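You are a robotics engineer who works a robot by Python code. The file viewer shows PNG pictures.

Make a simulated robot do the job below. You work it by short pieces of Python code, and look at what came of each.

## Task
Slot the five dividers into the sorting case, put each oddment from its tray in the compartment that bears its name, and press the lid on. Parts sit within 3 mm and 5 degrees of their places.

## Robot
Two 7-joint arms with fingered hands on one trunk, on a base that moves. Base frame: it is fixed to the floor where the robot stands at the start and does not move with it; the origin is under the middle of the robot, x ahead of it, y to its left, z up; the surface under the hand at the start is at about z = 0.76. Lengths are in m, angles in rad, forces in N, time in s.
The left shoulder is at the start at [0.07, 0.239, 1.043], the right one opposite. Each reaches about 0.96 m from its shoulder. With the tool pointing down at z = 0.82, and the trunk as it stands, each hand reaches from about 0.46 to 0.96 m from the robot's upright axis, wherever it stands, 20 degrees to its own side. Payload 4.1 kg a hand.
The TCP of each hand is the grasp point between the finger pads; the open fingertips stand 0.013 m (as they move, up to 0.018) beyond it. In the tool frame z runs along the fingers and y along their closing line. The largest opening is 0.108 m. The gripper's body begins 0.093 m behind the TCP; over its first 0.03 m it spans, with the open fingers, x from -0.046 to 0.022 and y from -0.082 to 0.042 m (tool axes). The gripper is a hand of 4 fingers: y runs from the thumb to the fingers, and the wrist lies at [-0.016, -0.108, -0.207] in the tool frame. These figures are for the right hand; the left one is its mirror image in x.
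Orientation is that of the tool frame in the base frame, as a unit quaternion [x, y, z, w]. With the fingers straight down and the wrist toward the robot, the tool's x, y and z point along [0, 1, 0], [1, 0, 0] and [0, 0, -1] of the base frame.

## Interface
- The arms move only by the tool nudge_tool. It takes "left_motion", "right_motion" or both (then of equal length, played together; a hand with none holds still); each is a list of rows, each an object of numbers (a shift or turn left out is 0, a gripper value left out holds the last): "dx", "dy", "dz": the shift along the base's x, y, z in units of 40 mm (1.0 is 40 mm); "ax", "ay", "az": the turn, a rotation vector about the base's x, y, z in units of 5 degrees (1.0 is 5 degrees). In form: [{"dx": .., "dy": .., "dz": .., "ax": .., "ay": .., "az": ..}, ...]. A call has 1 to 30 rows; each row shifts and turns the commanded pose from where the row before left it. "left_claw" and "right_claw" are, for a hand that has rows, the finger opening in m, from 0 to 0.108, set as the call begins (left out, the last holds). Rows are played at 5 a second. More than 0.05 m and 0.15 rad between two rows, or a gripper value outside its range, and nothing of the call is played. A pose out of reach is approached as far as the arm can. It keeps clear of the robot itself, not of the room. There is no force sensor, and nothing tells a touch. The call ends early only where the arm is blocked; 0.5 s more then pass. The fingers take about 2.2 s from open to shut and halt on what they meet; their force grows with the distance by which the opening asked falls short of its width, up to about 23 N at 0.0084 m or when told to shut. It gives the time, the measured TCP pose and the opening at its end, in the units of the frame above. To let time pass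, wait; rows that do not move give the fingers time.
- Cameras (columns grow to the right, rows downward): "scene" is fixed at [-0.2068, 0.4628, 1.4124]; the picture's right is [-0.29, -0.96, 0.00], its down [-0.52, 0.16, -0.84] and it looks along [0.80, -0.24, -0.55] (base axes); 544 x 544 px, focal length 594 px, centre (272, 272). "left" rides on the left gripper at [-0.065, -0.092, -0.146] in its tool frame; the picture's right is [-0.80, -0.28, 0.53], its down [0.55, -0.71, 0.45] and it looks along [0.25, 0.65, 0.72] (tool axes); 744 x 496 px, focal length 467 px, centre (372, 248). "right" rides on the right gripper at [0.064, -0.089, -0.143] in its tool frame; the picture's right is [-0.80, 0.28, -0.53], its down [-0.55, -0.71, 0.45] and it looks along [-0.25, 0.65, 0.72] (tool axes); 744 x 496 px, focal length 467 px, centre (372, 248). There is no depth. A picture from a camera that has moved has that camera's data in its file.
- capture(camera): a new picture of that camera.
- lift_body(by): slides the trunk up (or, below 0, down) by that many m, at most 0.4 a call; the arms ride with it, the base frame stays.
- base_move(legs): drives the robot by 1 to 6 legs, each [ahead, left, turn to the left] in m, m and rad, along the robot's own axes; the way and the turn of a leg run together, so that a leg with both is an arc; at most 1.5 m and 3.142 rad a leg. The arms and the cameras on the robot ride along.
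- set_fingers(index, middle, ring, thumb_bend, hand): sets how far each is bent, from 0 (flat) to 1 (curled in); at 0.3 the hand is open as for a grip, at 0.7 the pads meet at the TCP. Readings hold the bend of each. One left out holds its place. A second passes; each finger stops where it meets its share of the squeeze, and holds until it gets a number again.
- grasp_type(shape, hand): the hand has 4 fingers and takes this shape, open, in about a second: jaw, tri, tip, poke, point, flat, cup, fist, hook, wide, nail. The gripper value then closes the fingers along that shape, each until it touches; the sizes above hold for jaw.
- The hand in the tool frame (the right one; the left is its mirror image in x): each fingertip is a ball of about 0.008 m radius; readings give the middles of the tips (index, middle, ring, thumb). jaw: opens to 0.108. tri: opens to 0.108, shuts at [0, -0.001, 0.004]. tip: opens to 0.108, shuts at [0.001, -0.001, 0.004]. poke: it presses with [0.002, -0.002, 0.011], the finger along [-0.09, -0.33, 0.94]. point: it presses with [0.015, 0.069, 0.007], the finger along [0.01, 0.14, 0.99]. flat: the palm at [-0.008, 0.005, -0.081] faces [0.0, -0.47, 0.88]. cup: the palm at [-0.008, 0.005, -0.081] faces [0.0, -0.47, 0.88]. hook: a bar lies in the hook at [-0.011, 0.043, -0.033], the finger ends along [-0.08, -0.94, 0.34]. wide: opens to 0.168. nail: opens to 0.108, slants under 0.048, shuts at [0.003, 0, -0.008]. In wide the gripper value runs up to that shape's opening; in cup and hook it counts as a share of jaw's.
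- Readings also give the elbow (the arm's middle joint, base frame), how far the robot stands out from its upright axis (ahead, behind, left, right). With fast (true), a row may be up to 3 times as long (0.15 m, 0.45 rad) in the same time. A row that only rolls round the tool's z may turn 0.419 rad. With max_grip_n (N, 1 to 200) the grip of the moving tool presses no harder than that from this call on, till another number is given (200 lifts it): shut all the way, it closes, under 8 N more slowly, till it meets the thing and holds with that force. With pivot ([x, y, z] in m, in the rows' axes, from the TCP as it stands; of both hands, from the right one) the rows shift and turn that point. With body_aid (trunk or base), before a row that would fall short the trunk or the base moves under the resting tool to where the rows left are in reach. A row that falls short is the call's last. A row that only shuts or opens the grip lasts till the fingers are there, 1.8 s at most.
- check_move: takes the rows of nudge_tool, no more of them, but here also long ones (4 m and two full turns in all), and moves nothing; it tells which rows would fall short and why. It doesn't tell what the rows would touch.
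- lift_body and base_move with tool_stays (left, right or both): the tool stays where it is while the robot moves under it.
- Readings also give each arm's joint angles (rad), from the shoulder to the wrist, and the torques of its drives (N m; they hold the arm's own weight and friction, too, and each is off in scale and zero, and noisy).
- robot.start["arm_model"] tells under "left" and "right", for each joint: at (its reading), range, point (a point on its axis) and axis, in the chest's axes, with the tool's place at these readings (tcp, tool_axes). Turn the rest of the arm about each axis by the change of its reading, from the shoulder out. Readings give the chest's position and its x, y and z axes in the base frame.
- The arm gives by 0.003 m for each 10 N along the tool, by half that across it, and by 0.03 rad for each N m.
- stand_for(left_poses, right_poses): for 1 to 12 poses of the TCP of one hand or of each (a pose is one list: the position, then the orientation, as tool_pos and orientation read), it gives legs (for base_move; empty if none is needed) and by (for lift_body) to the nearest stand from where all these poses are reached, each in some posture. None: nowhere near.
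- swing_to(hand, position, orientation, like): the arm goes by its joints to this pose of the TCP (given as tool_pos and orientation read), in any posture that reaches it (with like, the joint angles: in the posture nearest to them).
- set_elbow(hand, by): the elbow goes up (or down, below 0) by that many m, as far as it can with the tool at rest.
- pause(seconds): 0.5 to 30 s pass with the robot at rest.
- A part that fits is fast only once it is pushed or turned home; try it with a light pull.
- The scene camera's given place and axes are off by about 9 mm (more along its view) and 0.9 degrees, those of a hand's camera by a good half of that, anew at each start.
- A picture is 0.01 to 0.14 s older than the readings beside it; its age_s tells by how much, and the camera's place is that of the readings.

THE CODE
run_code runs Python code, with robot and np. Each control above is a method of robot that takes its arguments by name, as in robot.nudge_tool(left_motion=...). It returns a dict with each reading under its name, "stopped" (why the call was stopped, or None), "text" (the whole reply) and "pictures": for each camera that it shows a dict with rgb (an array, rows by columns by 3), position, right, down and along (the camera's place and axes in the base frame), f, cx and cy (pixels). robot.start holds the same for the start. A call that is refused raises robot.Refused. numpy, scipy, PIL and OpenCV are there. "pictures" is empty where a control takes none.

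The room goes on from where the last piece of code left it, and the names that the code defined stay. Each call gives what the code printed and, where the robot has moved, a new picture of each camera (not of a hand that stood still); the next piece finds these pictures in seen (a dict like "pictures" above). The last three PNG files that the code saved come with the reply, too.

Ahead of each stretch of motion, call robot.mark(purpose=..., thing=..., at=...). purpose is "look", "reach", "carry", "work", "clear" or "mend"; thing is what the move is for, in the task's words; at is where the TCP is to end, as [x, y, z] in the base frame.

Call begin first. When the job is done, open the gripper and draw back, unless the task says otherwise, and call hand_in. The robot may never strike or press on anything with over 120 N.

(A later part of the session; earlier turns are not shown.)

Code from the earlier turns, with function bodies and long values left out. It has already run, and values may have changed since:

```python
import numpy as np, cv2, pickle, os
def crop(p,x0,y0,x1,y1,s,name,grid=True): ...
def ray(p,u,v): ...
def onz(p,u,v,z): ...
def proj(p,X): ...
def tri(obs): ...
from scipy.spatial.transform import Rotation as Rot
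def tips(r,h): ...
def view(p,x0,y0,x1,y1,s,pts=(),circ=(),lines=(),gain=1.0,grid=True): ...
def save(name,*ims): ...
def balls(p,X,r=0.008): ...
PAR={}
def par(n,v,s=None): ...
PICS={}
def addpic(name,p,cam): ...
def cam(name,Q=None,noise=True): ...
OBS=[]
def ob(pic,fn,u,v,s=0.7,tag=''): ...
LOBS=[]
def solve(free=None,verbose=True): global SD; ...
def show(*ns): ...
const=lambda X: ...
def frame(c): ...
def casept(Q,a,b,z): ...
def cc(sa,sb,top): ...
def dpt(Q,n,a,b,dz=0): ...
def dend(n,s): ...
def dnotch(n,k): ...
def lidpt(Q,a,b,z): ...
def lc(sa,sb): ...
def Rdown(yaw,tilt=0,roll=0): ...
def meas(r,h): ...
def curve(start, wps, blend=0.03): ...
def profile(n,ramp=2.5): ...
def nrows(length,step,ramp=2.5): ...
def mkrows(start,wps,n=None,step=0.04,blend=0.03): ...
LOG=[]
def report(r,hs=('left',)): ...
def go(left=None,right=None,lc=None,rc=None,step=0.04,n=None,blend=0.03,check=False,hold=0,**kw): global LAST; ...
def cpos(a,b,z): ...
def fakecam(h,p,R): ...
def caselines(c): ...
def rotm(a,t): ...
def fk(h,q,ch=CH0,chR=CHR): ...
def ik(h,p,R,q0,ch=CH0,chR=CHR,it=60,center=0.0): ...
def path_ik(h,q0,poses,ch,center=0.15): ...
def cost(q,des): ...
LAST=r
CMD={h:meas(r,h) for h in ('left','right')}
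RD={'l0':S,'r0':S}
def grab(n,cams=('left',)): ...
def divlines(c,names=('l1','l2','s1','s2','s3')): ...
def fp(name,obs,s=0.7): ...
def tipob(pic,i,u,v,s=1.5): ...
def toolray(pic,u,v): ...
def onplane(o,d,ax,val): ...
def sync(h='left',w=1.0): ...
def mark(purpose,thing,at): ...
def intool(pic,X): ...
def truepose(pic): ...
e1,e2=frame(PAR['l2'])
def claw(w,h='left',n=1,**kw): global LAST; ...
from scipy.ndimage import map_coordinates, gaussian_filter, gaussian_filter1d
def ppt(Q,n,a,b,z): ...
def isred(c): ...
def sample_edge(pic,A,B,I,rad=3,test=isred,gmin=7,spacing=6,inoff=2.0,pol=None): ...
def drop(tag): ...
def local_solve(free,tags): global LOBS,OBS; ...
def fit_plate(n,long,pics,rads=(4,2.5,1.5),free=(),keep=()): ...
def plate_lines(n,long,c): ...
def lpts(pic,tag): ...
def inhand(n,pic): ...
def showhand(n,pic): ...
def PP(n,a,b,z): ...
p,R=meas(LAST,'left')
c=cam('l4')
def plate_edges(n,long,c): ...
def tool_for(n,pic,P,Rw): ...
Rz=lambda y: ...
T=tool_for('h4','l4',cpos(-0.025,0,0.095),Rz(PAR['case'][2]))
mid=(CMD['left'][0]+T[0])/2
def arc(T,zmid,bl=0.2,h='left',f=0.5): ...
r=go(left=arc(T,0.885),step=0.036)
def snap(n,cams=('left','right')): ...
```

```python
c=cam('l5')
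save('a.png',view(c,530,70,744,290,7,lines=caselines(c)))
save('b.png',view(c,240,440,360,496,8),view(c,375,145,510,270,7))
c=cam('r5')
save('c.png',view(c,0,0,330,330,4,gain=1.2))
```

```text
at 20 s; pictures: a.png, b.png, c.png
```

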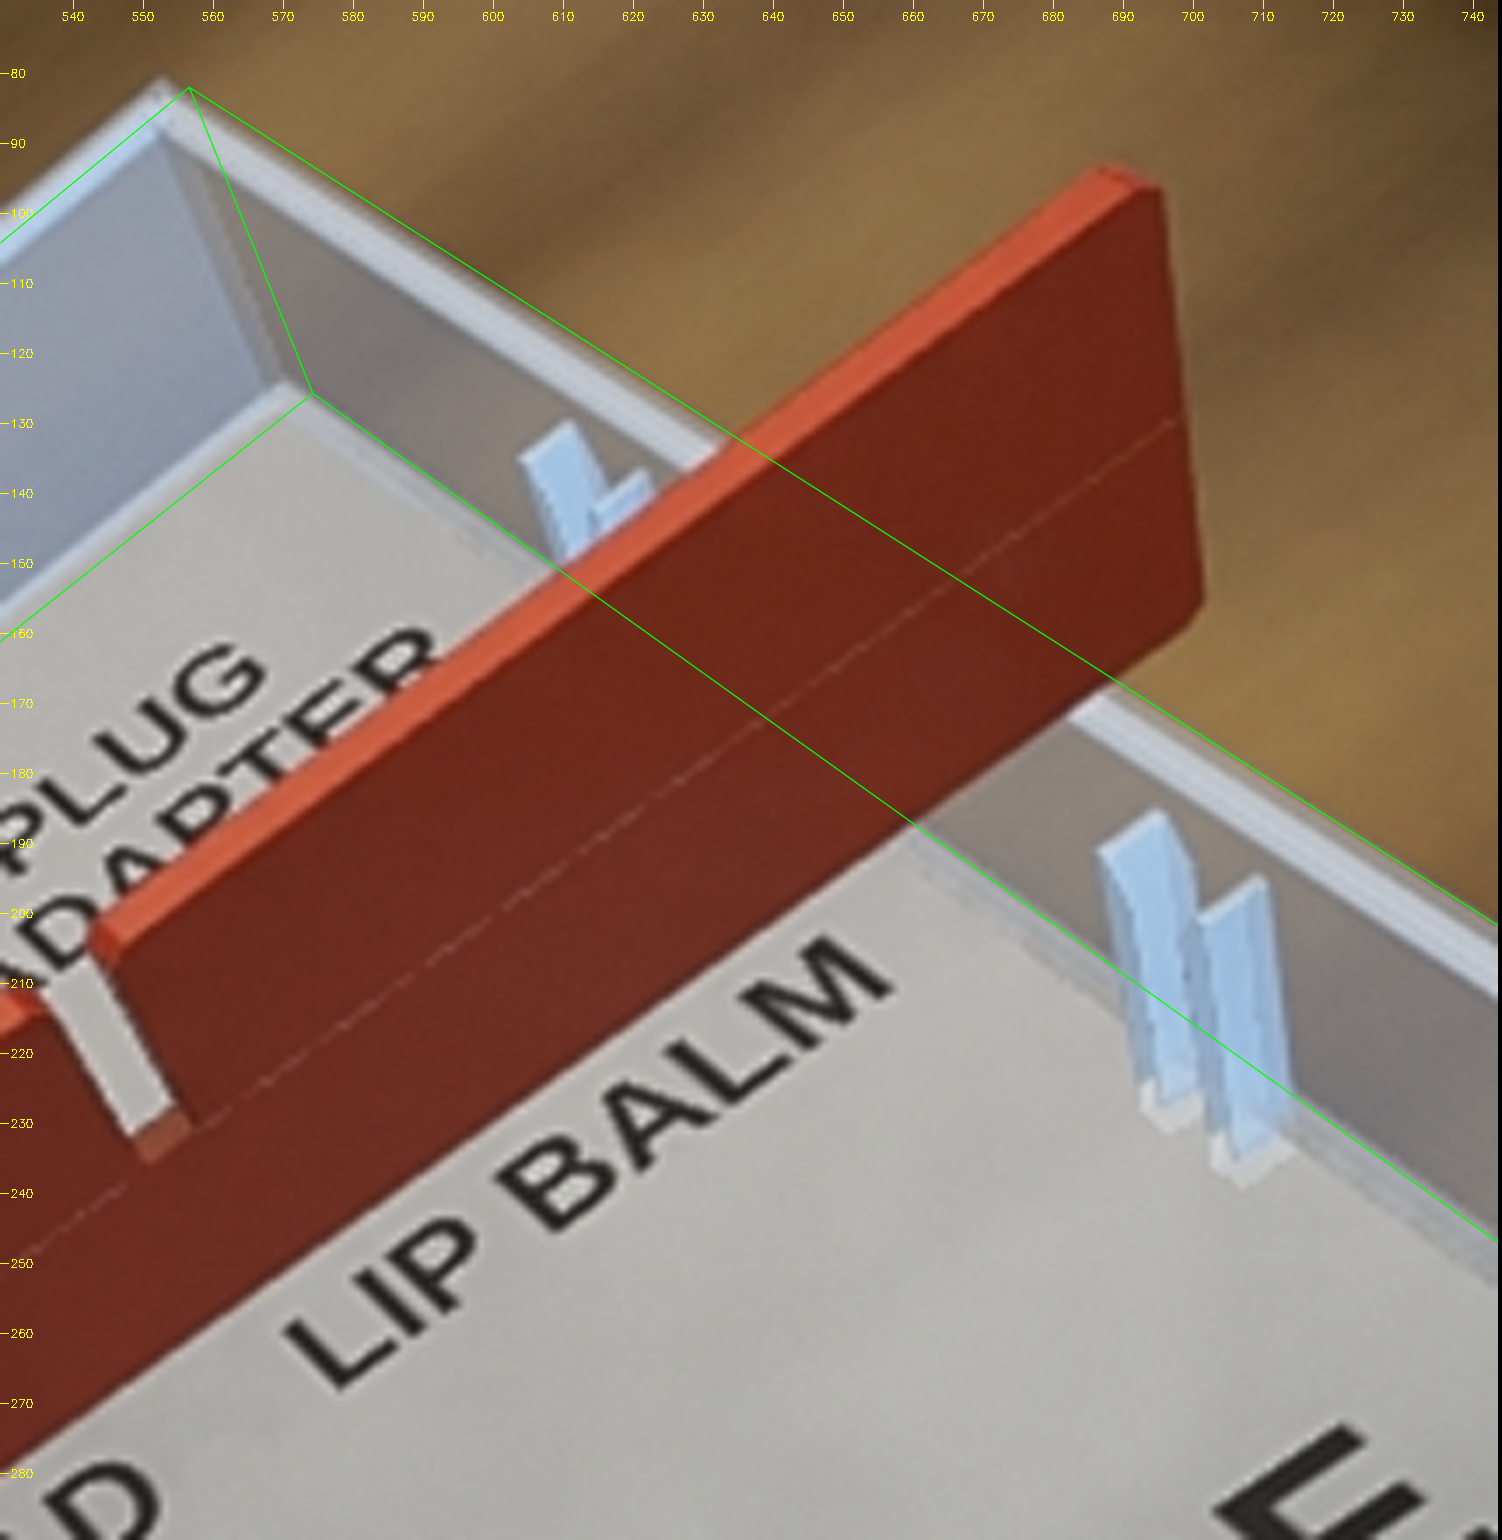

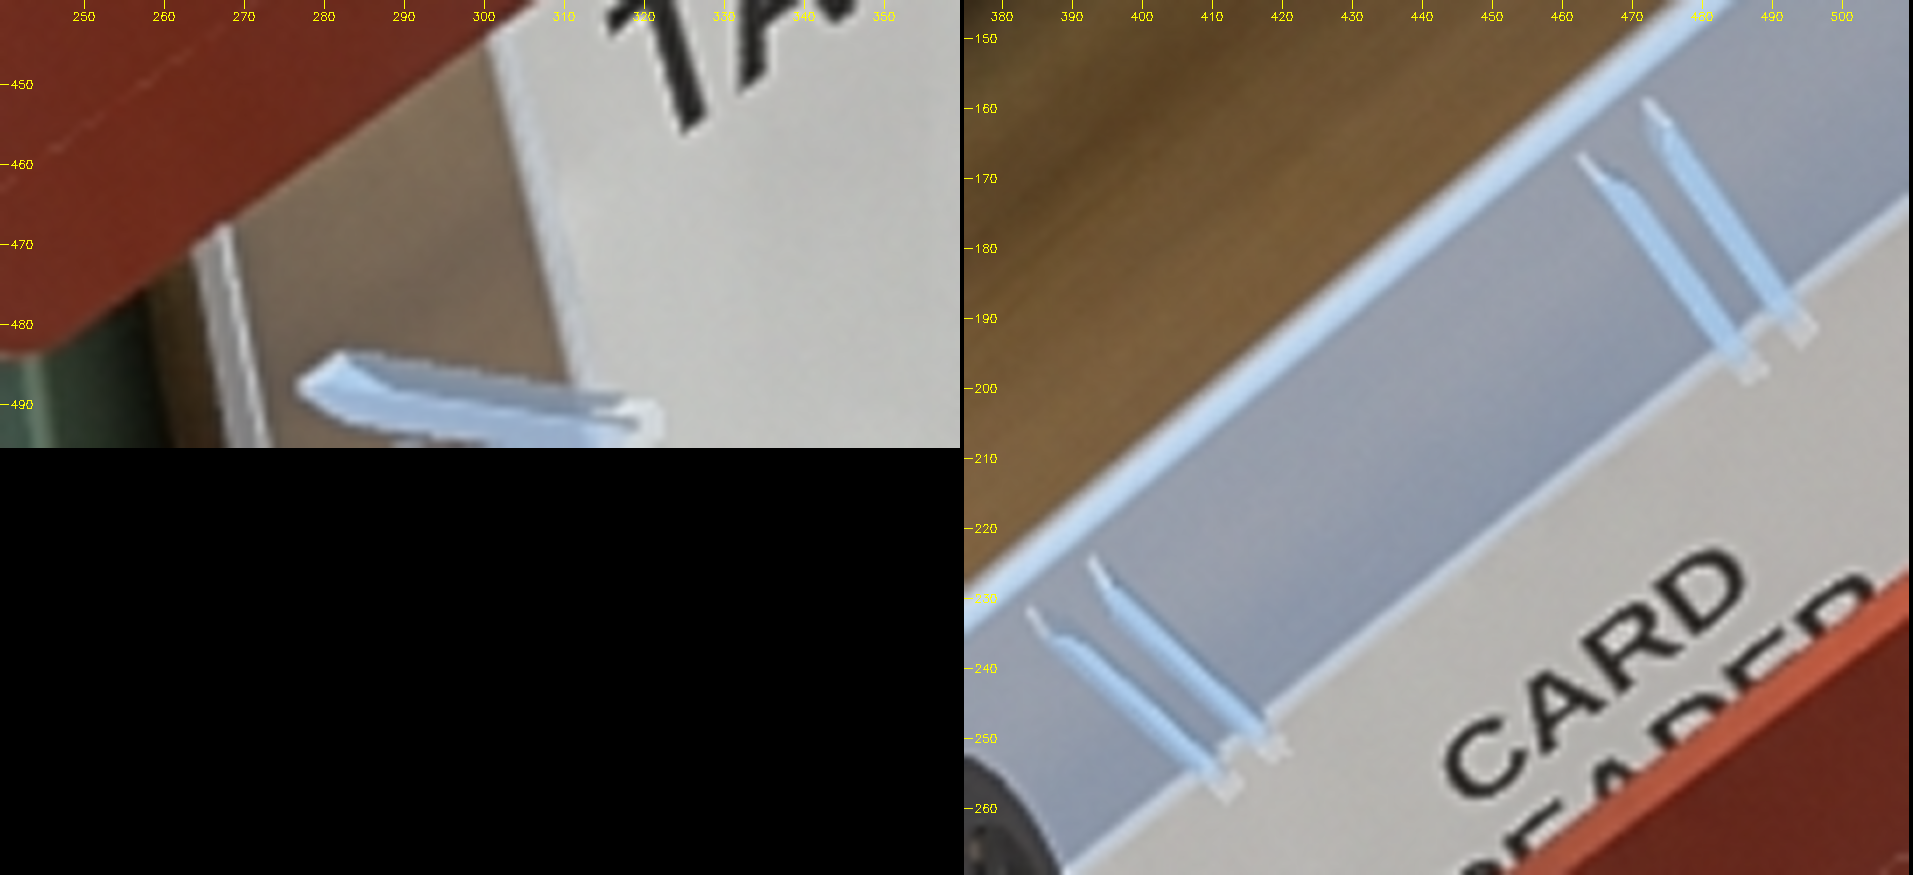

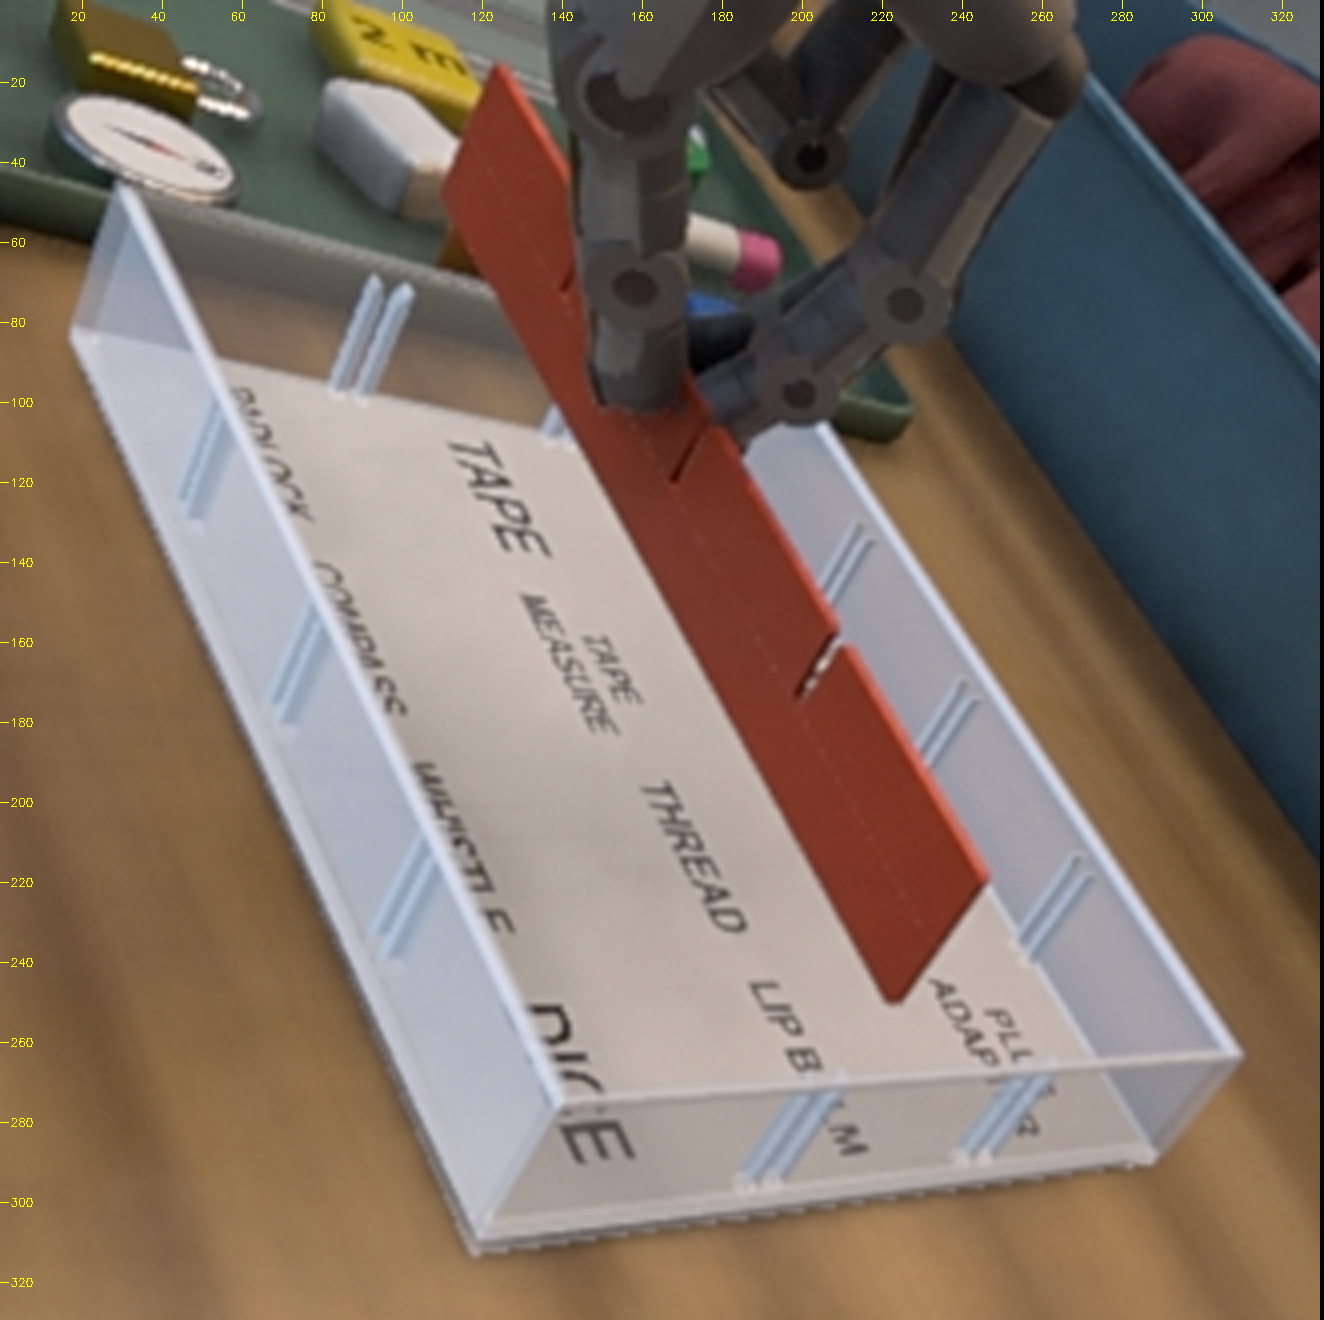

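```python
par('rib',[0.0025,0.0592,0.05,0.0036,0.004,0.004],[.001,.002,.002,.001,.003,.002]) # wall, pitch b, pitch a, half tip gap, tip below rim, protrusion
def rib(wall,k,s,free):
    def f(Q):
        tw,pb,pa,hs,dz,rp=Q['rib']; L_,W_,H_=Q['cdim']
        if wall in 'RL': sg=1 if wall=='L' else -1; return casept(Q,k*pa+s*hs,sg*(L_/2-tw-free*rp),H_-dz)
        sg=1 if wall=='F' else -1; return casept(Q,sg*(W_/2-tw-free*rp),k*pb+s*hs,H_-dz)
    return f
for w,k,s,f,u,v in [('R',-.5,1,0,695,185.3),('R',-.5,1,1,686.5,191),('R',-.5,-1,0,709.5,194.7),('R',-.5,-1,1,701,200.7),('R',.5,1,0,611,129.7),('R',.5,1,1,604,135),('R',.5,-1,0,621.5,136.5),('R',.5,-1,1,614,142),
  ('F',-1,-1,0,472,158.5),('F',-1,-1,1,475.5,163),('F',-1,1,0,462.3,166.3),('F',-1,1,1,466,171.3),('F',0,-1,0,392.7,224),('F',0,-1,1,395.3,228.7),('F',0,1,0,383.7,231.3),('F',0,1,1,386.5,235.7),('L',-.5,1,0,276.5,487.3),('L',-.5,1,1,282,483.5)]: ob('l5',rib(w,k,s,f),u,v,0.6,'rib')
for w,k,s,f,u,v in [('L',-.5,-1,0,93,68),('L',-.5,1,0,101.3,70.3),('F',1,1,0,215.3,130),('F',1,-1,0,218,134),('F',0,1,0,241,169.7),('F',0,-1,0,244.3,174),('F',-1,1,0,269,213),('F',-1,-1,0,273,217.7),('R',-.5,-1,1,202,267.7),('R',-.5,1,1,210,267),('R',.5,-1,1,255,264.5),('R',.5,1,1,262.3,263.3)]: ob('r5',rib(w,k,s,f),u,v,0.7,'rib')
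for w,k,s,f,u,v in [('F',1,1,0,63,240),('F',1,-1,0,72.7,242),('F',0,1,0,139,255.5),('F',0,-1,0,147.3,257.3),('F',-1,1,0,205.3,269.3),('F',-1,-1,0,212.3,270.7)]: ob('r0',rib(w,k,s,f),u,v,0.7,'rib')
ob('l5',cc(1,-1,1),552.5,80.7,0.7,'case')
def rimpt(sa,sb,ia=0,ib=0): return lambda Q:casept(Q,sa*(Q['cdim'][1]-Q['rib'][0])/2+ia,sb*(Q['cdim'][0]-Q['rib'][0])/2+ib,Q['cdim'][2])
def sample_ridge(pic,A,B,wid,rad=3,spacing=8,gmin=5):
    c=cam(pic); im=PICS[pic]['rgb'].astype(np.float32); out=[]
    if min((A-c['position'])@c['along'],(B-c['position'])@c['along'])<0.03: return np.zeros((0,2))
    a,b=proj(c,A),proj(c,B); ln=np.linalg.norm(b-a); t=(b-a)/ln; nn=np.array([-t[1],t[0]]); m=max(2,int(ln/spacing))
    side=np.cross(B-A,[0,0,1.]); side/=np.linalg.norm(side)
    for f in (np.arange(m)+.5)/m:
        X=A+f*(B-A); q=proj(c,X)
        if not(7<q[0]<im.shape[1]-8 and 7<q[1]<im.shape[0]-8): continue
        hw=max(1.0,abs((proj(c,X+side*wid/2)-q)@nn)); s=np.arange(-rad-hw-2,rad+hw+2,0.25)
        G=q+s[:,None,None]*nn+np.array([-1.5,-.5,.5,1.5])[None,:,None]*t
        pr=np.stack([map_coordinates(im[...,k],[G[...,1],G[...,0]],order=1,mode='nearest').mean(1) for k in range(3)],1)
        d=gaussian_filter1d(pr[:,2]*.6+pr[:,1]*.4,2,order=1)*4; x=np.arange(-rad,rad+.01,0.1)
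        up,dn=np.interp(x-hw,s,d),-np.interp(x+hw,s,d); sc_=np.sqrt(np.maximum(up,0)*np.maximum(dn,0)); j=sc_.argmax()
        col=pr[np.argmin(abs(s-x[j]))]
        if sc_[j]>gmin and 0<j<len(x)-1 and col[2]>110 and col[2]>0.85*col[0]: out.append(q+x[j]*nn)
    return np.array(out).reshape(-1,2)
def add_rim(pic,rad=3,sig=0.8):
    drop('rim'+pic)
    for fa,fb in [(rimpt(1,1,0,-.006),rimpt(1,-1,0,.006)),(rimpt(-1,1,0,-.006),rimpt(-1,-1,0,.006)),(rimpt(1,1,-.006),rimpt(-1,1,.006)),(rimpt(1,-1,-.006),rimpt(-1,-1,.006))]:
        pts=sample_ridge(pic,fa(PAR),fb(PAR),PAR['rib'][0],rad)
        if len(pts)>2: LOBS.append((pic,fa,fb,pts,sig,'rim'+pic))
def newplate(n,pic,prev,prevpic):
    o,Rh=inhand(prev,prevpic); p,R=truepose(pic); par(n,np.r_[p+R.apply(o),(R*Rh).as_rotvec()])
import time; t0=time.time()
local_solve(['rib','case','cdim','n_l5','n_r5'],['rib','case',''])
newplate('h5','l5','h4','l4'); fit_plate('h5',True,['l5'])
solve(); print(time.time()-t0)
for p_ in ['l5','r5','r1','r0','s0']: add_rim(p_,2.5)
fit_plate('h5',True,['l5','r5'],rads=(3,1.5))
solve(); print(time.time()-t0)
show('left','right','z0','case','cdim','rib','pl','n_l5','n_r5'); showhand('h4','l4');showhand('h5','l5')
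def incase(X):
    e1,e2=frame(PAR['case']); d=np.array(X)-cpos(0,0,0); return np.array([d@e1,d@e2,d[2]])
def showplate(n,long=True):
    L_=PAR['pl'][0 if long else 1]/2;H_=PAR['pl'][2]
    for nm,b,z in [('+end bot',L_,-H_),('-end bot',-L_,-H_),('+end top',L_,0),('-end top',-L_,0)]: print('  ',nm,(incase(ppt(PAR,n,0,b,z))*1000).round(2))
showplate('h5')
c=cam('l5'); save('a.png',view(c,160,60,744,496,2,pts=lpts('l5','h5')+lpts('l5','riml5')),view(cam('r5'),0,0,330,330,2.4,pts=lpts('r5','h5')+lpts('r5','rimr5')))
```

```text
cost 90.48677235160885 835
 big l0_ tip 350 222 [4.1 3.2]
 big l2_ tip 383 302 [-5.1 -1.7]
 big l2_ tip 347 326 [-4.7 -1.2]
4.068317413330078
cost 114.96646797448942 1220
 big l2 l2 222 459.5 [-0.2 -2. ]
 big l2_ tip 383 302 [-5.6 -1.6]
 big l2_ tip 347 326 [-5.1 -1.1]
9.22332239151001
left [ 0.0013  0.0013  0.0043 -0.006  -0.004  -0.0024] +- [0.0005 0.0004 0.0008 0.0018 0.002  0.0014]
right [ 0.0063  0.0062 -0.0135 -0.0047  0.0093 -0.0058] +- [0.0008 0.0008 0.0011 0.002  0.002  0.0014]
z0 [0.7626] +- [0.0009]
case [0.6523 0.0697 0.4053] +- [0.0006 0.0005 0.0018]
cdim [0.2457 0.1555 0.0376] +- [0.0005 0.0003 0.0006]
rib [0.0035 0.0597 0.0495 0.0035 0.003  0.0039] +- [0.0002 0.0002 0.0002 0.0001 0.0001 0.0001]
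pl [0.2377 0.149  0.0333 0.0024 0.0597 0.05   0.0034] +- [0.0005 0.002  0.0002 0.     0.0002 0.001  0.0001]
n_l5 [0.0006 0.0002 0.0001 0.     0.0007 0.0003] +- [0.0004 0.0003 0.0004 0.0011 0.0011 0.0011]
n_r5 [ 0.0001 -0.      0.     -0.0002  0.0011  0.0004] +- [0.0003 0.0004 0.0004 0.001  0.0011 0.001 ]
h4 in tool mm [-17.08   2.02   0.08] roll,pitch,yaw deg [-0.97  2.41  5.46]
h5 in tool mm [-16.68   2.55  -0.9 ] roll,pitch,yaw deg [-0.22  2.59  5.28]
   +end bot [-22.27 117.48  59.73]
   -end bot [ -24.56 -120.21   56.69]
   +end top [-22.08 117.06  92.99]
   -end top [ -24.38 -120.64   89.95]
at 20 s; pictures: a.png
```

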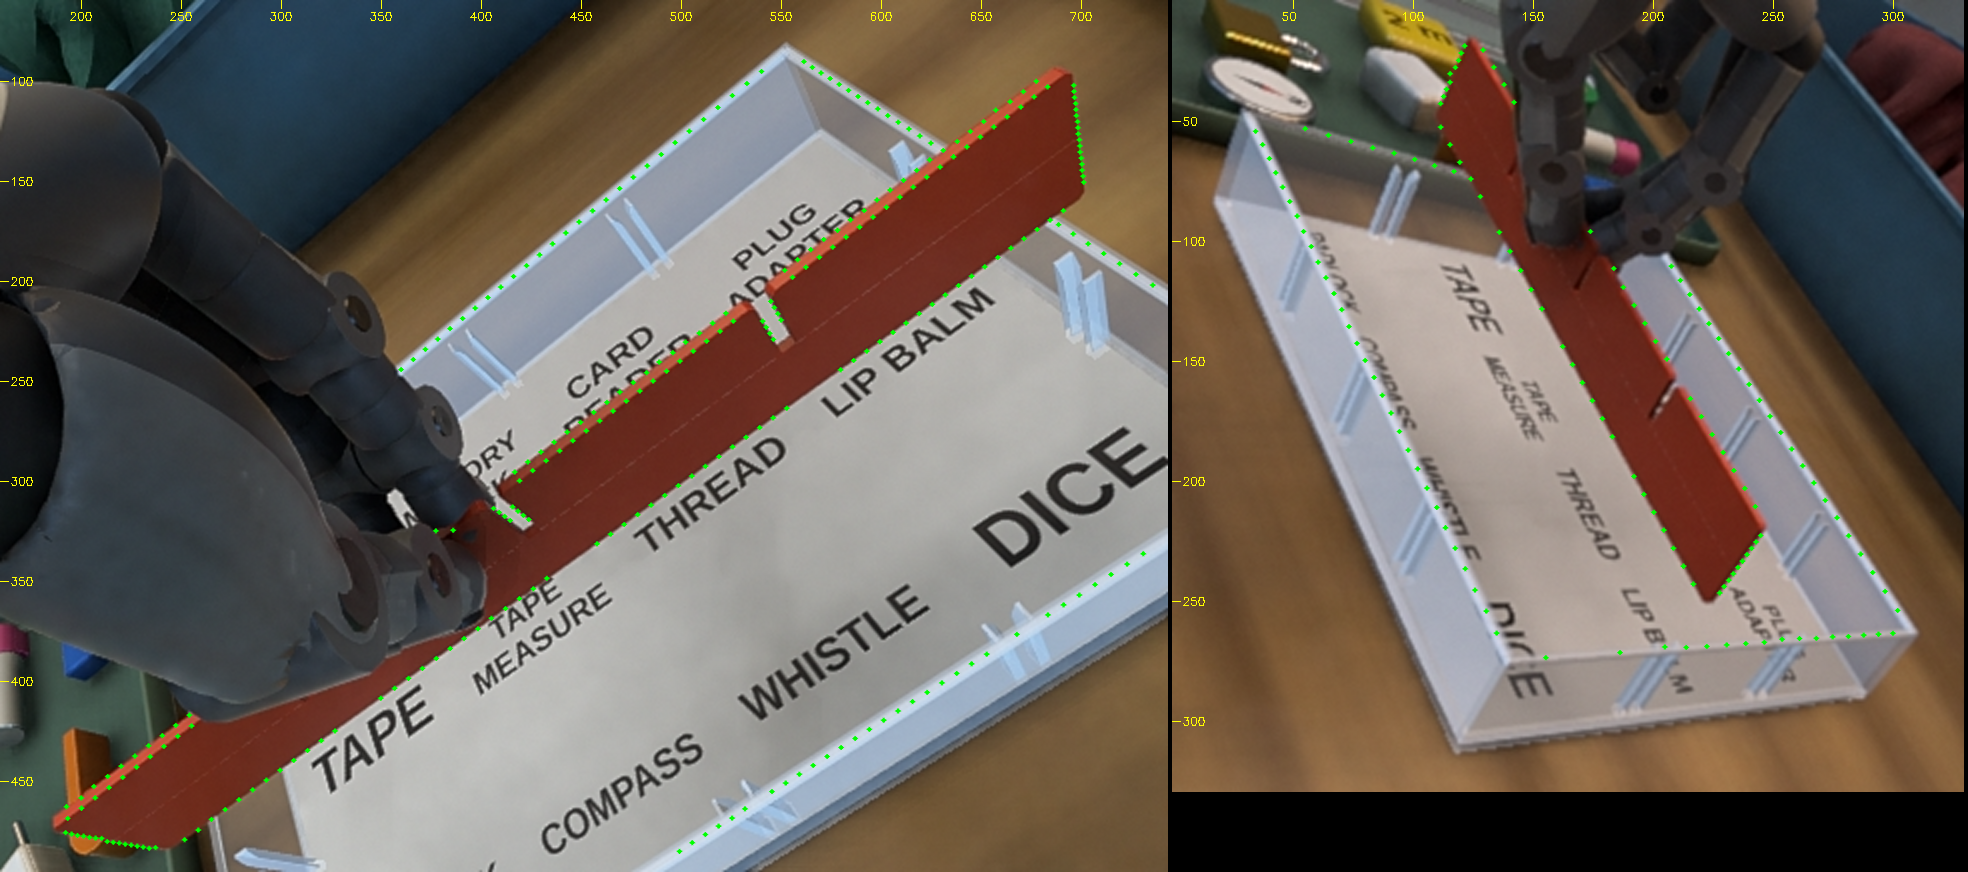

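```python
def plate_target(n,pic,P,Rw):
    v=PAR[n]; D=Rw*Rot.from_rotvec(v[3:]).inv(); p,R=truepose(pic)
    pn=P+D.apply(p-v[:3]); return (CMD['left'][0]+pn-p, D*CMD['left'][1])
def measure_plate(k,prev,long=True,rads=(4,2.5,1.5),pic=True,ribs=True):
    snap(k); l,r_,n='l%d'%k,'r%d'%k,'h%d'%k
    newplate(n,l,'h%d'%prev,'l%d'%prev)
    fit_plate(n,long,[l],rads=rads)
    for rad in (4,2):
        for p_ in (l,r_): add_rim(p_,rad)
        local_solve(['n_'+l,'n_'+r_,n],['rim'+l,'rim'+r_,n])
    fit_plate(n,long,[l,r_],rads=(3,1.5),free=['n_'+l,'n_'+r_],keep=['rim'+l,'rim'+r_])
    showhand(n,l); showplate(n,long); print('noise',PAR['n_'+l]*1000,PAR['n_'+r_]*1000)
    if pic: save('a.png',view(cam(l),160,40,744,496,2,pts=lpts(l,n)+lpts(l,'rim'+l)),view(cam(r_),0,0,330,330,2.4,pts=lpts(r_,n)+lpts(r_,'rim'+r_)))
H=PAR['pl'][2]; RIM=PAR['cdim'][2]; aS=PAR['rib'][2]/2
T=plate_target('h5','l5',cpos(-aS,0,RIM+0.003+H),Rz(PAR['case'][2]))
r=go(left=[T],n=4)
measure_plate(6,5)
```

```text
left t 21.3 pos [0.6218 0.0779 0.836 ] err mm [ 0.1  1.6 -0.4] rot err mrad [ 4.3 -4.1 -4.1] grip 0.0004 stopped None
h6 in tool mm [-17.99   1.86  -1.28] roll,pitch,yaw deg [-0.56  2.52  4.63]
   +end bot [-22.67 120.18  40.52]
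   -end bot [ -25.53 -117.52   41.07]
   +end top [-22.96 120.26  73.78]
   -end top [ -25.82 -117.44   74.33]
noise [ 0.2524  0.1995  0.5079  0.6618  0.125  -0.4709] [ 0.266   0.193   0.0654 -0.0476  0.5285  0.8196]
at 21 s; pictures: scene, left, a.png
```

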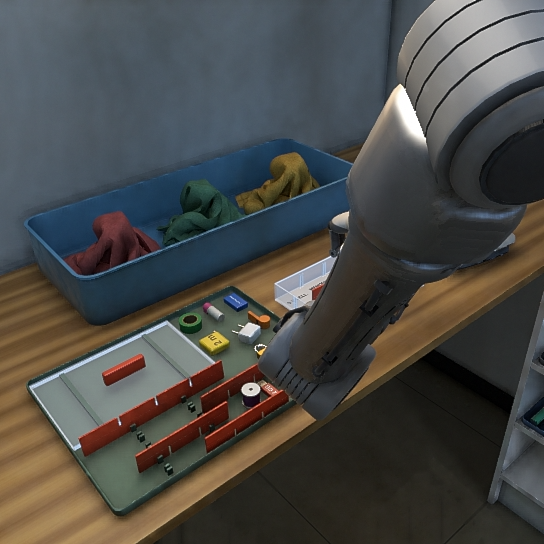

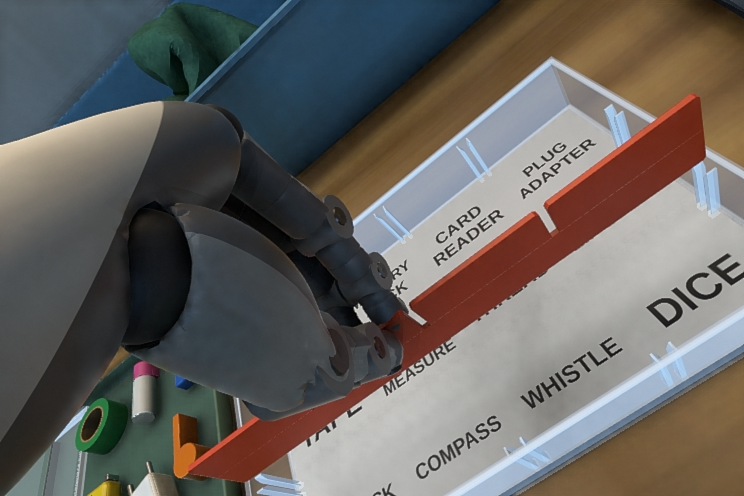

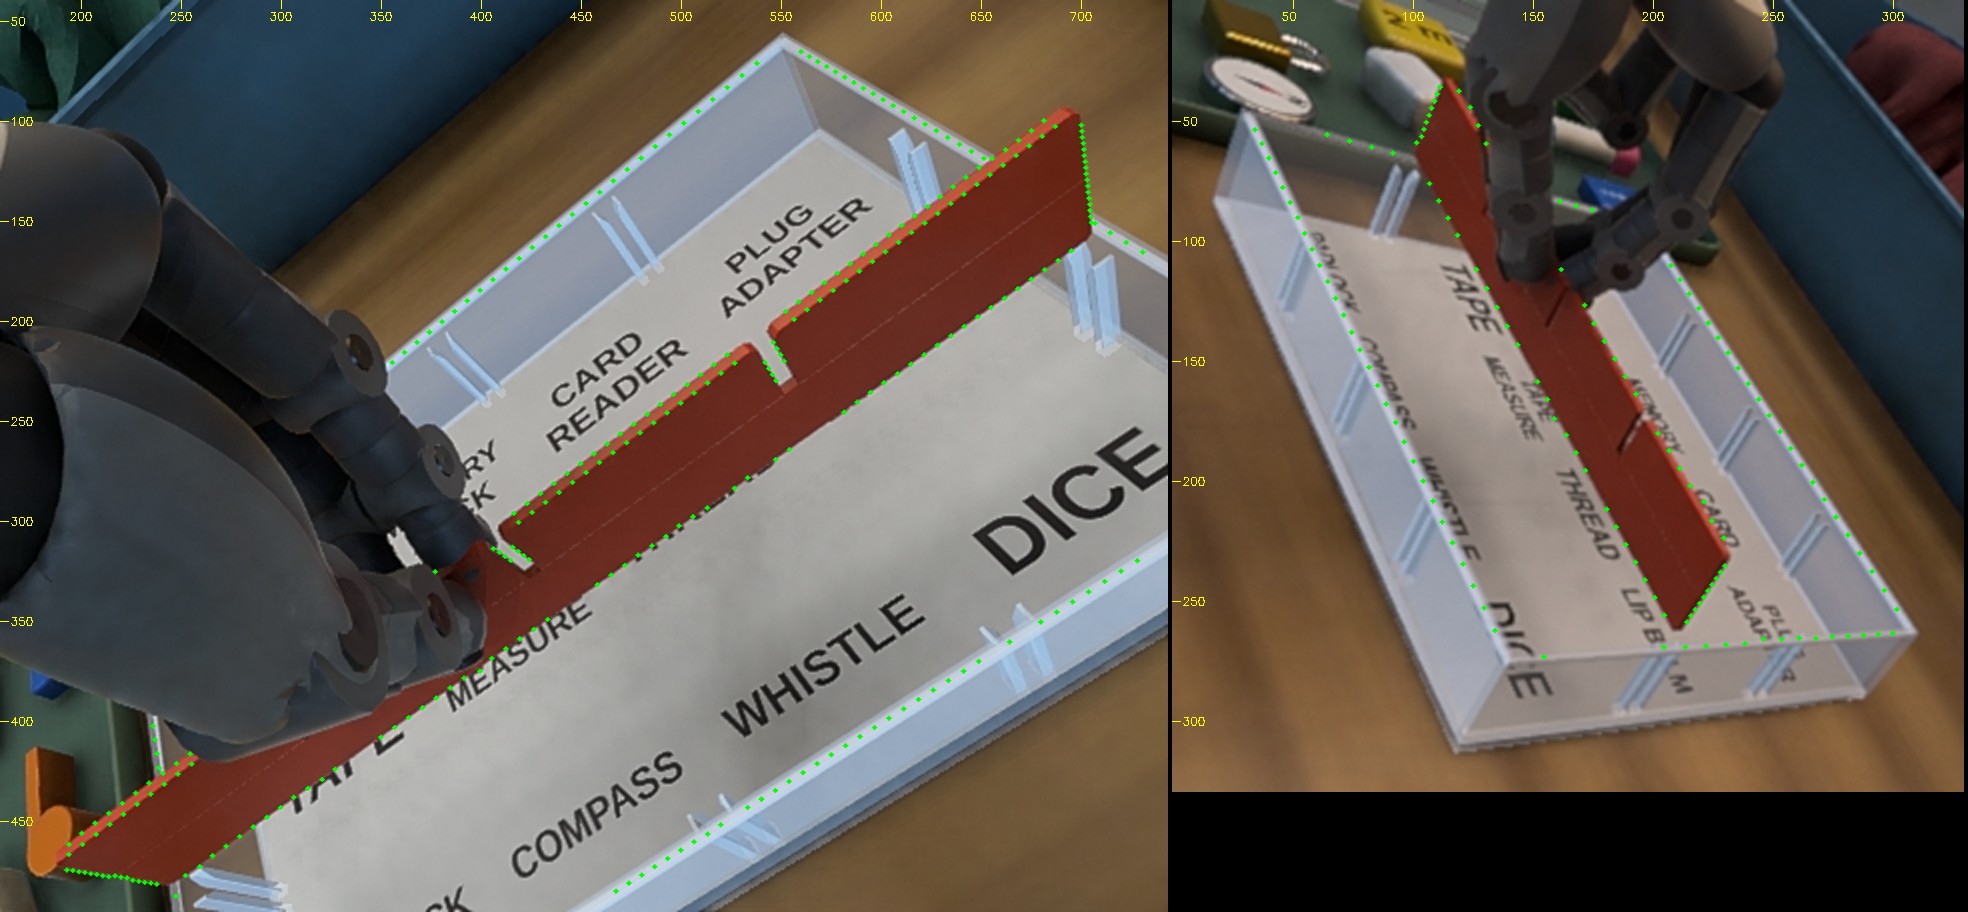

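```python
T=plate_target('h6','l6',cpos(-aS,0,RIM+0.002+H),Rz(PAR['case'][2]+0.001))
def seq(parts,**kw):
    # several legs (waypoints, rows) in one call
    global LAST
    rows=[];st=CMD['left']
    for w,n in parts:
        rr,poses=mkrows(st,w,n); rows+=rr; st=poses[-1]
    r=robot.nudge_tool(left_motion=rows,**kw); CMD['left']=st; LAST=r; LOG.append(r); report(r); print(r['left_joint torques']); return r
r=seq([([T],2),([(T[0]-[0,0,0.009],None)],4)])
measure_plate(7,6)
```

```text
left t 23.0 pos [0.6205 0.0757 0.825 ] err mm [-1.2  1.  -1.2] rot err mrad [ 6.2 -1.4 -4.2] grip 0.0004 stopped None
[17.18, 1.05, 6.87, 10.57, -0.76, 0.35, 0.48]
h7 in tool mm [-19.94   0.2   -6.65] roll,pitch,yaw deg [1.97 5.01 6.63]
   +end bot [-36.03 117.92  40.94]
   -end bot [ -27.32 -119.33   28.59]
   +end top [-34.42 116.25  74.12]
   -end top [ -25.71 -121.     61.77]
noise [ 1.3087  0.3806 -0.5246 -4.2763  0.4356  2.1254] [ 0.0795  0.0265  0.235  -0.2093  0.7756  0.6394]
at 23 s; pictures: scene, left, a.png
```

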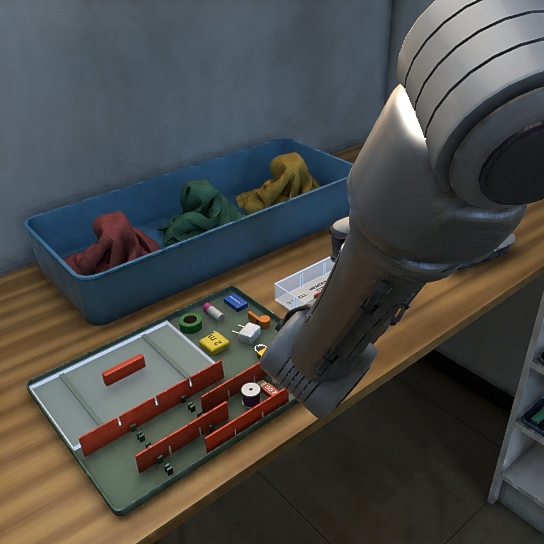

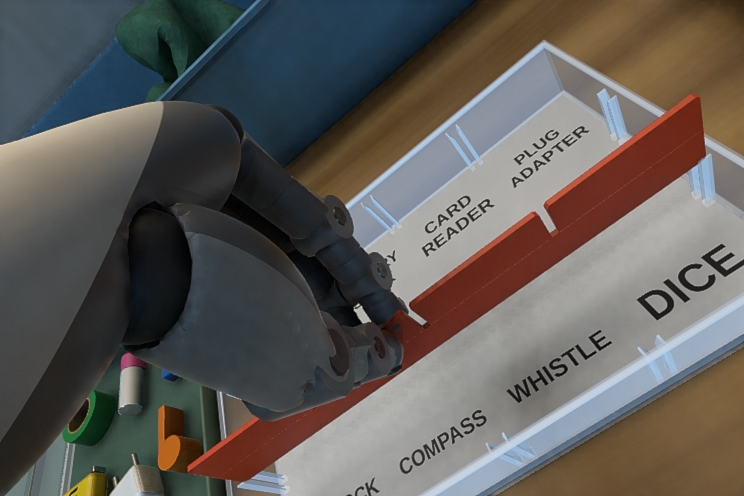

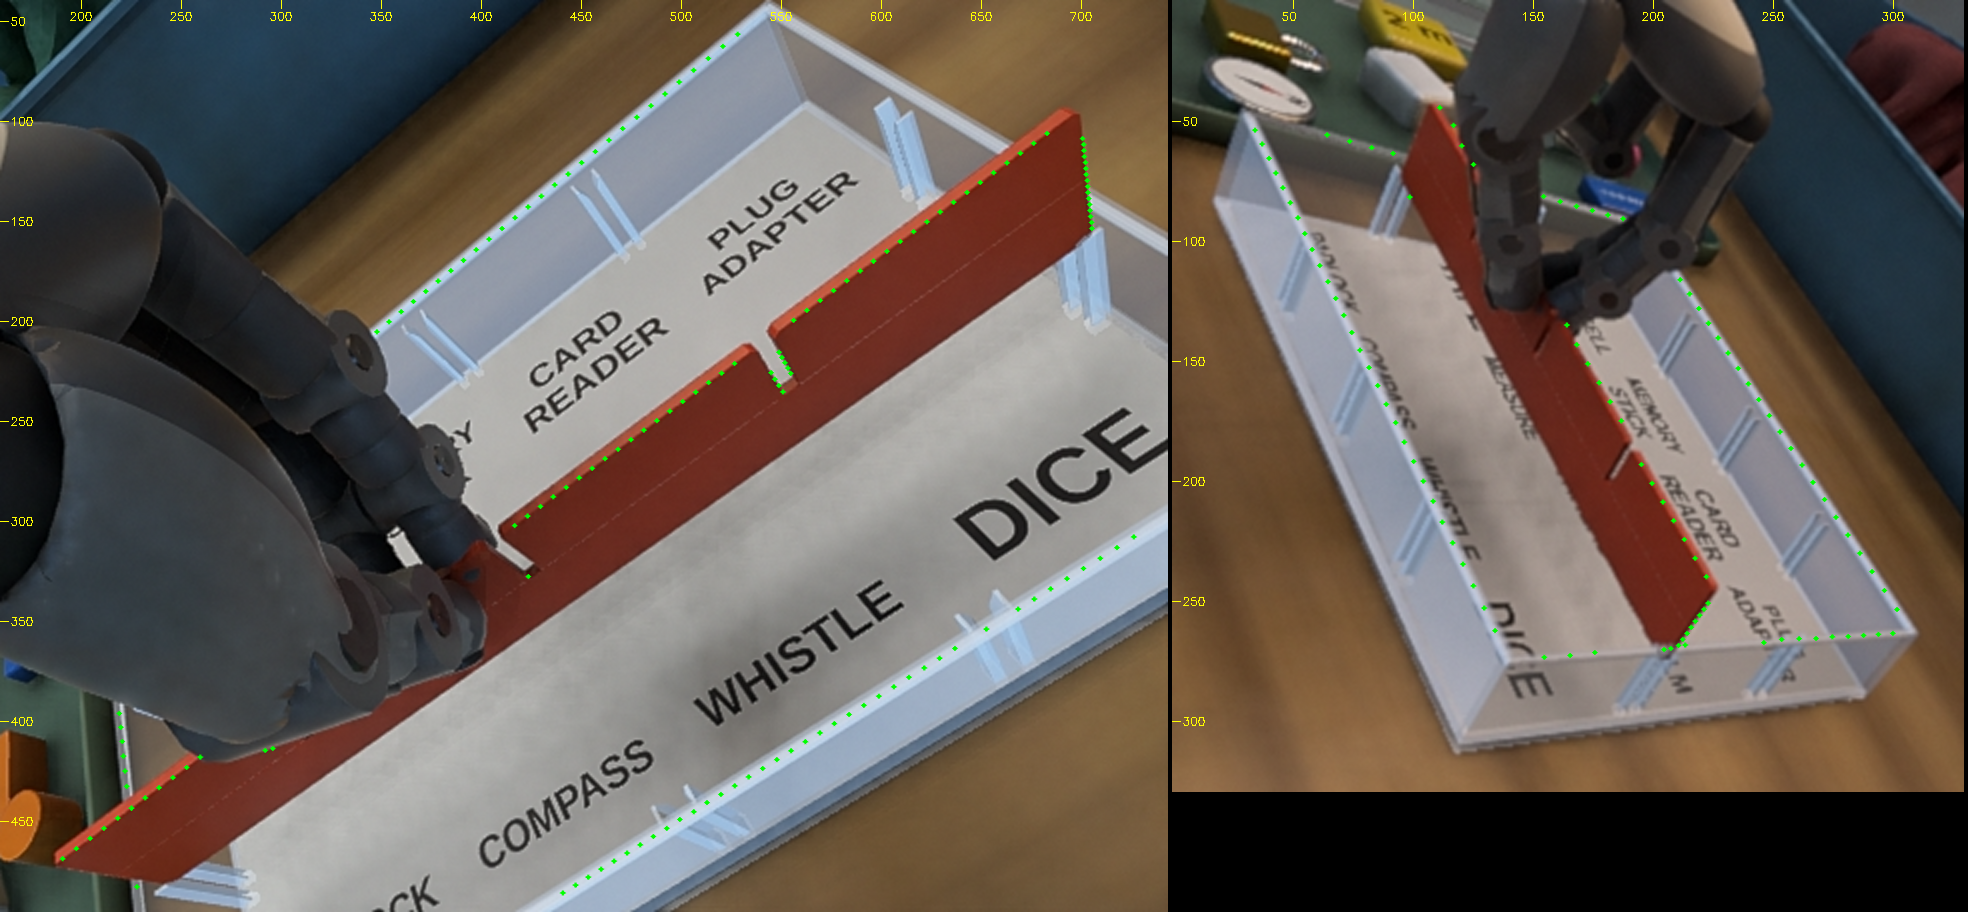

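```python
drop('h7');drop('riml7');drop('rimr7');PAR['n_l7'][:]=0;PAR['n_r7'][:]=0
print(RD['l7']['left_tool_pos'],LAST['left_tool_pos'],RD['l6']['left_tool_pos'],LOG[-2]['left_tool_pos'],RD['l7'] is LAST, PICS['l7']['position'],seen['left']['position'])
newplate('h7','l7','h6','l6'); showplate('h7')
c=cam('l7')
save('a.png',view(c,660,80,744,220,7,lines=plate_lines('h7',True,c)+caselines(c)),view(c,180,400,310,496,7,lines=plate_lines('h7',True,c)+caselines(c)))
c=cam('r7')
save('b.png',view(c,70,30,140,110,10),view(c,175,225,245,305,10))
```

```text
[0.6205, 0.0757, 0.825] [0.6205, 0.0757, 0.825] [0.6218, 0.0779, 0.836] [0.6218, 0.0779, 0.836] True [ 0.5518 -0.0206  0.9691] [ 0.5518 -0.0206  0.9691]
   +end bot [-26.63 118.94  30.65]
   -end bot [ -26.38 -118.78   29.84]
   +end top [-26.56 118.83  63.91]
   -end top [ -26.31 -118.9    63.1 ]
at 23 s; pictures: a.png, b.png
```

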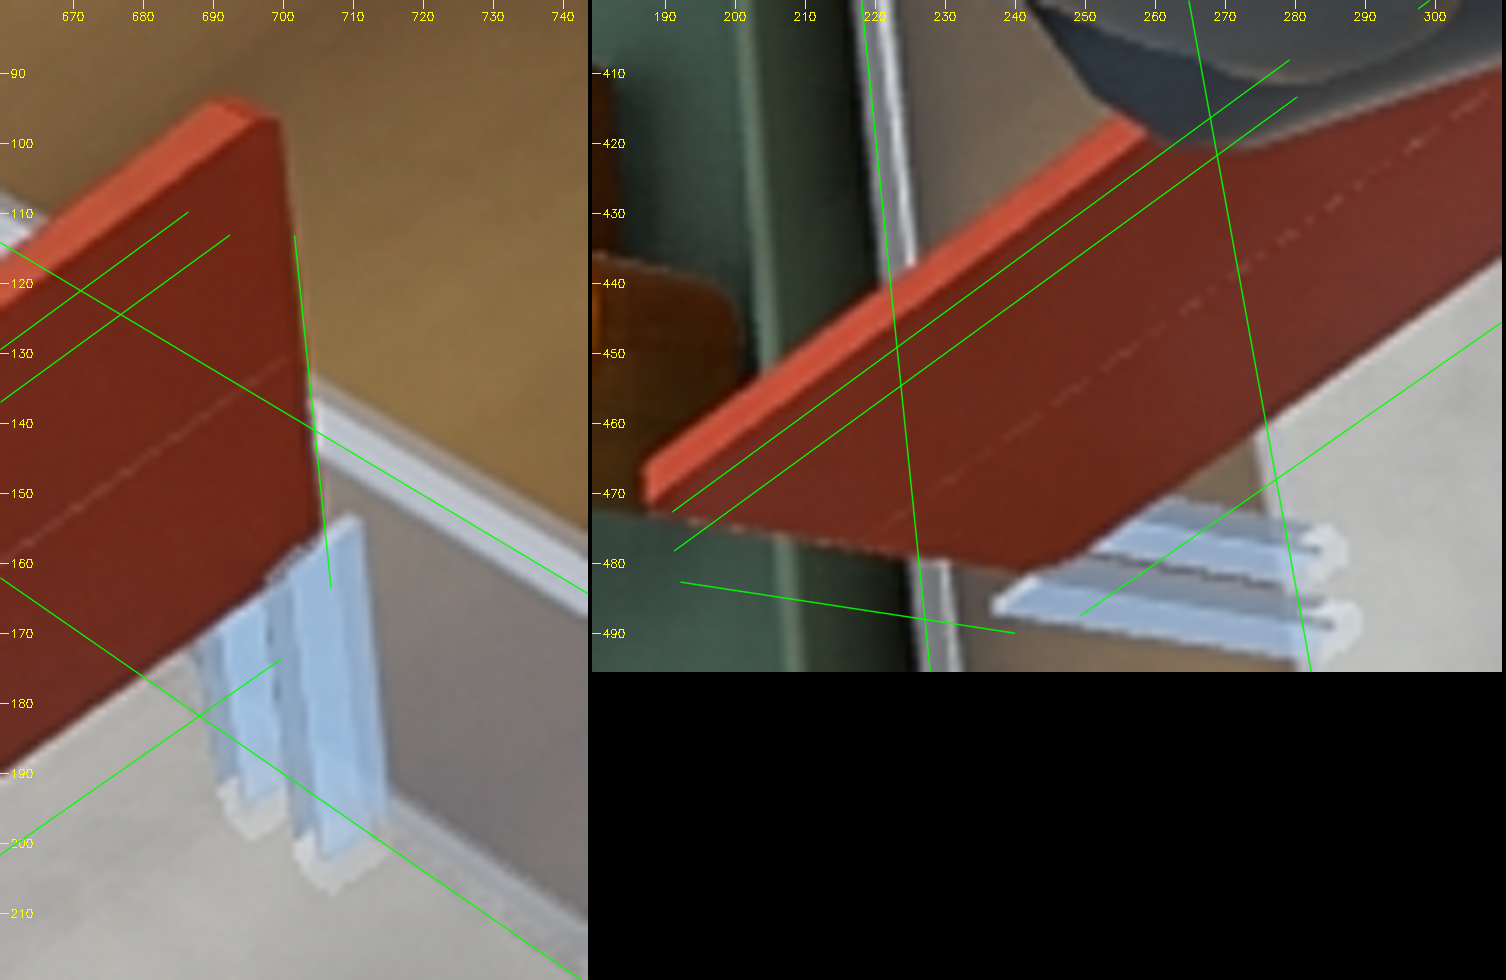

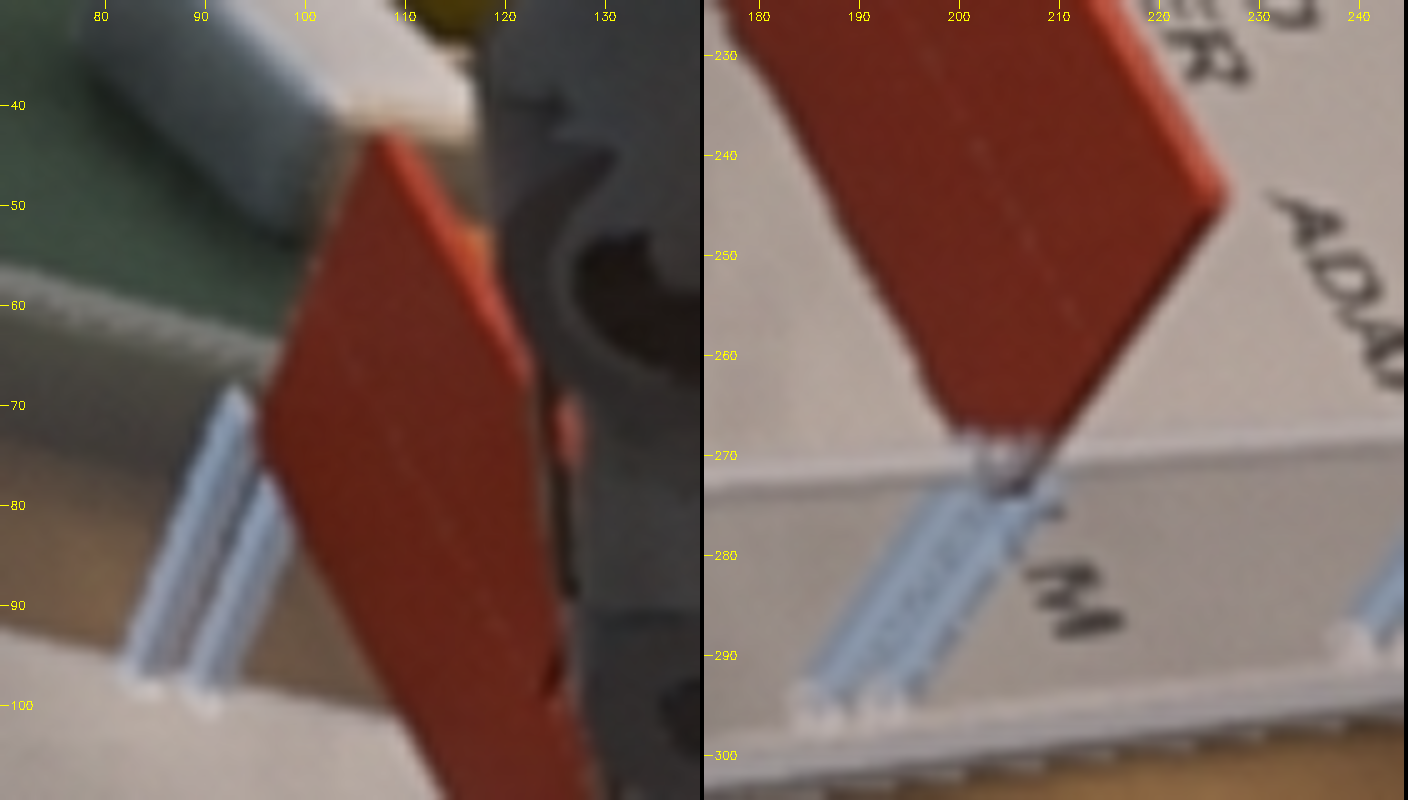

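```python
RAW={}
def camM(p):
    U,_,Vt=np.linalg.svd(np.stack([p['right'],p['down'],p['along']],1)); return Rot.from_matrix(U@Vt)
MOUNT={}
for h in('left','right'):
    ts=[];Rs=[]
    for k,p in PICS.items():
        if p['cam']==h and not k.endswith('_'):
            RAW[k]=dict(p); t,R=meas(RD[k],h); ts.append(R.inv().apply(p['position']-t)); Rs.append(R.inv()*camM(p))
    Rm=Rot.concatenate(Rs).mean(); MOUNT[h]=(np.mean(ts,0),Rm)
    print(h,MOUNT[h][0],Rm.as_matrix().T); print((np.array(ts)-np.mean(ts,0))*1000); print(np.array([(R*Rm.inv()).as_rotvec() for R in Rs])*1000)
r=robot.capture(camera='left'); print(r.keys(), r['pictures']['left']['position'])
```

```text
left [-0.0659 -0.0923 -0.1466] [[-0.7979 -0.2821  0.5327]
 [ 0.5487 -0.7058  0.448 ]
 [ 0.2496  0.6498  0.718 ]]
[[-0.039   1.5118 -0.1679]
 [ 0.1834 -0.4209  0.4852]
 [-1.0974 -1.6709  1.3586]
 [ 0.3612 -0.7659 -0.2771]
 [ 0.7119 -0.6819  1.1811]
 [ 1.1958  0.0749 -0.1063]
 [-0.0557 -0.519  -0.1234]
 [-1.2601  2.4719 -2.3502]]
[[-0.2004 -0.9909  0.3355]
 [ 0.9073  0.3873  0.8522]
 [ 0.2337 -0.5809  1.9032]
 [ 1.4351  0.9336 -1.9723]
 [-1.262  -0.1182 -2.9571]
 [ 0.1209  0.8148  0.212 ]
 [-1.0158  1.2665  0.8043]
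 [-0.2188 -1.7121  0.8222]]
right [ 0.0649 -0.0908 -0.1432] [[-0.7974  0.2813 -0.5338]
 [-0.5491 -0.7051  0.4488]
 [-0.2502  0.651   0.7167]]
[[ 0.1268  1.2317 -0.471 ]
 [-1.1329 -1.0571  0.5094]
 [ 0.2757 -0.0079 -0.0657]
 [ 0.3652 -0.0833  0.0137]
 [ 0.3652 -0.0833  0.0137]]
[[ 1.3704  2.4901  1.4022]
 [ 1.7227  0.3809 -0.4498]
 [-0.9798 -0.8787 -0.3094]
 [-1.0495 -0.9881 -0.3   ]
 [-1.0638 -1.0043 -0.343 ]]
dict_keys(['stopped', 'text', 'taken', 'pictures']) [ 0.5518 -0.0206  0.9691]
at 23 s; pictures: none, as the robot has not moved
```

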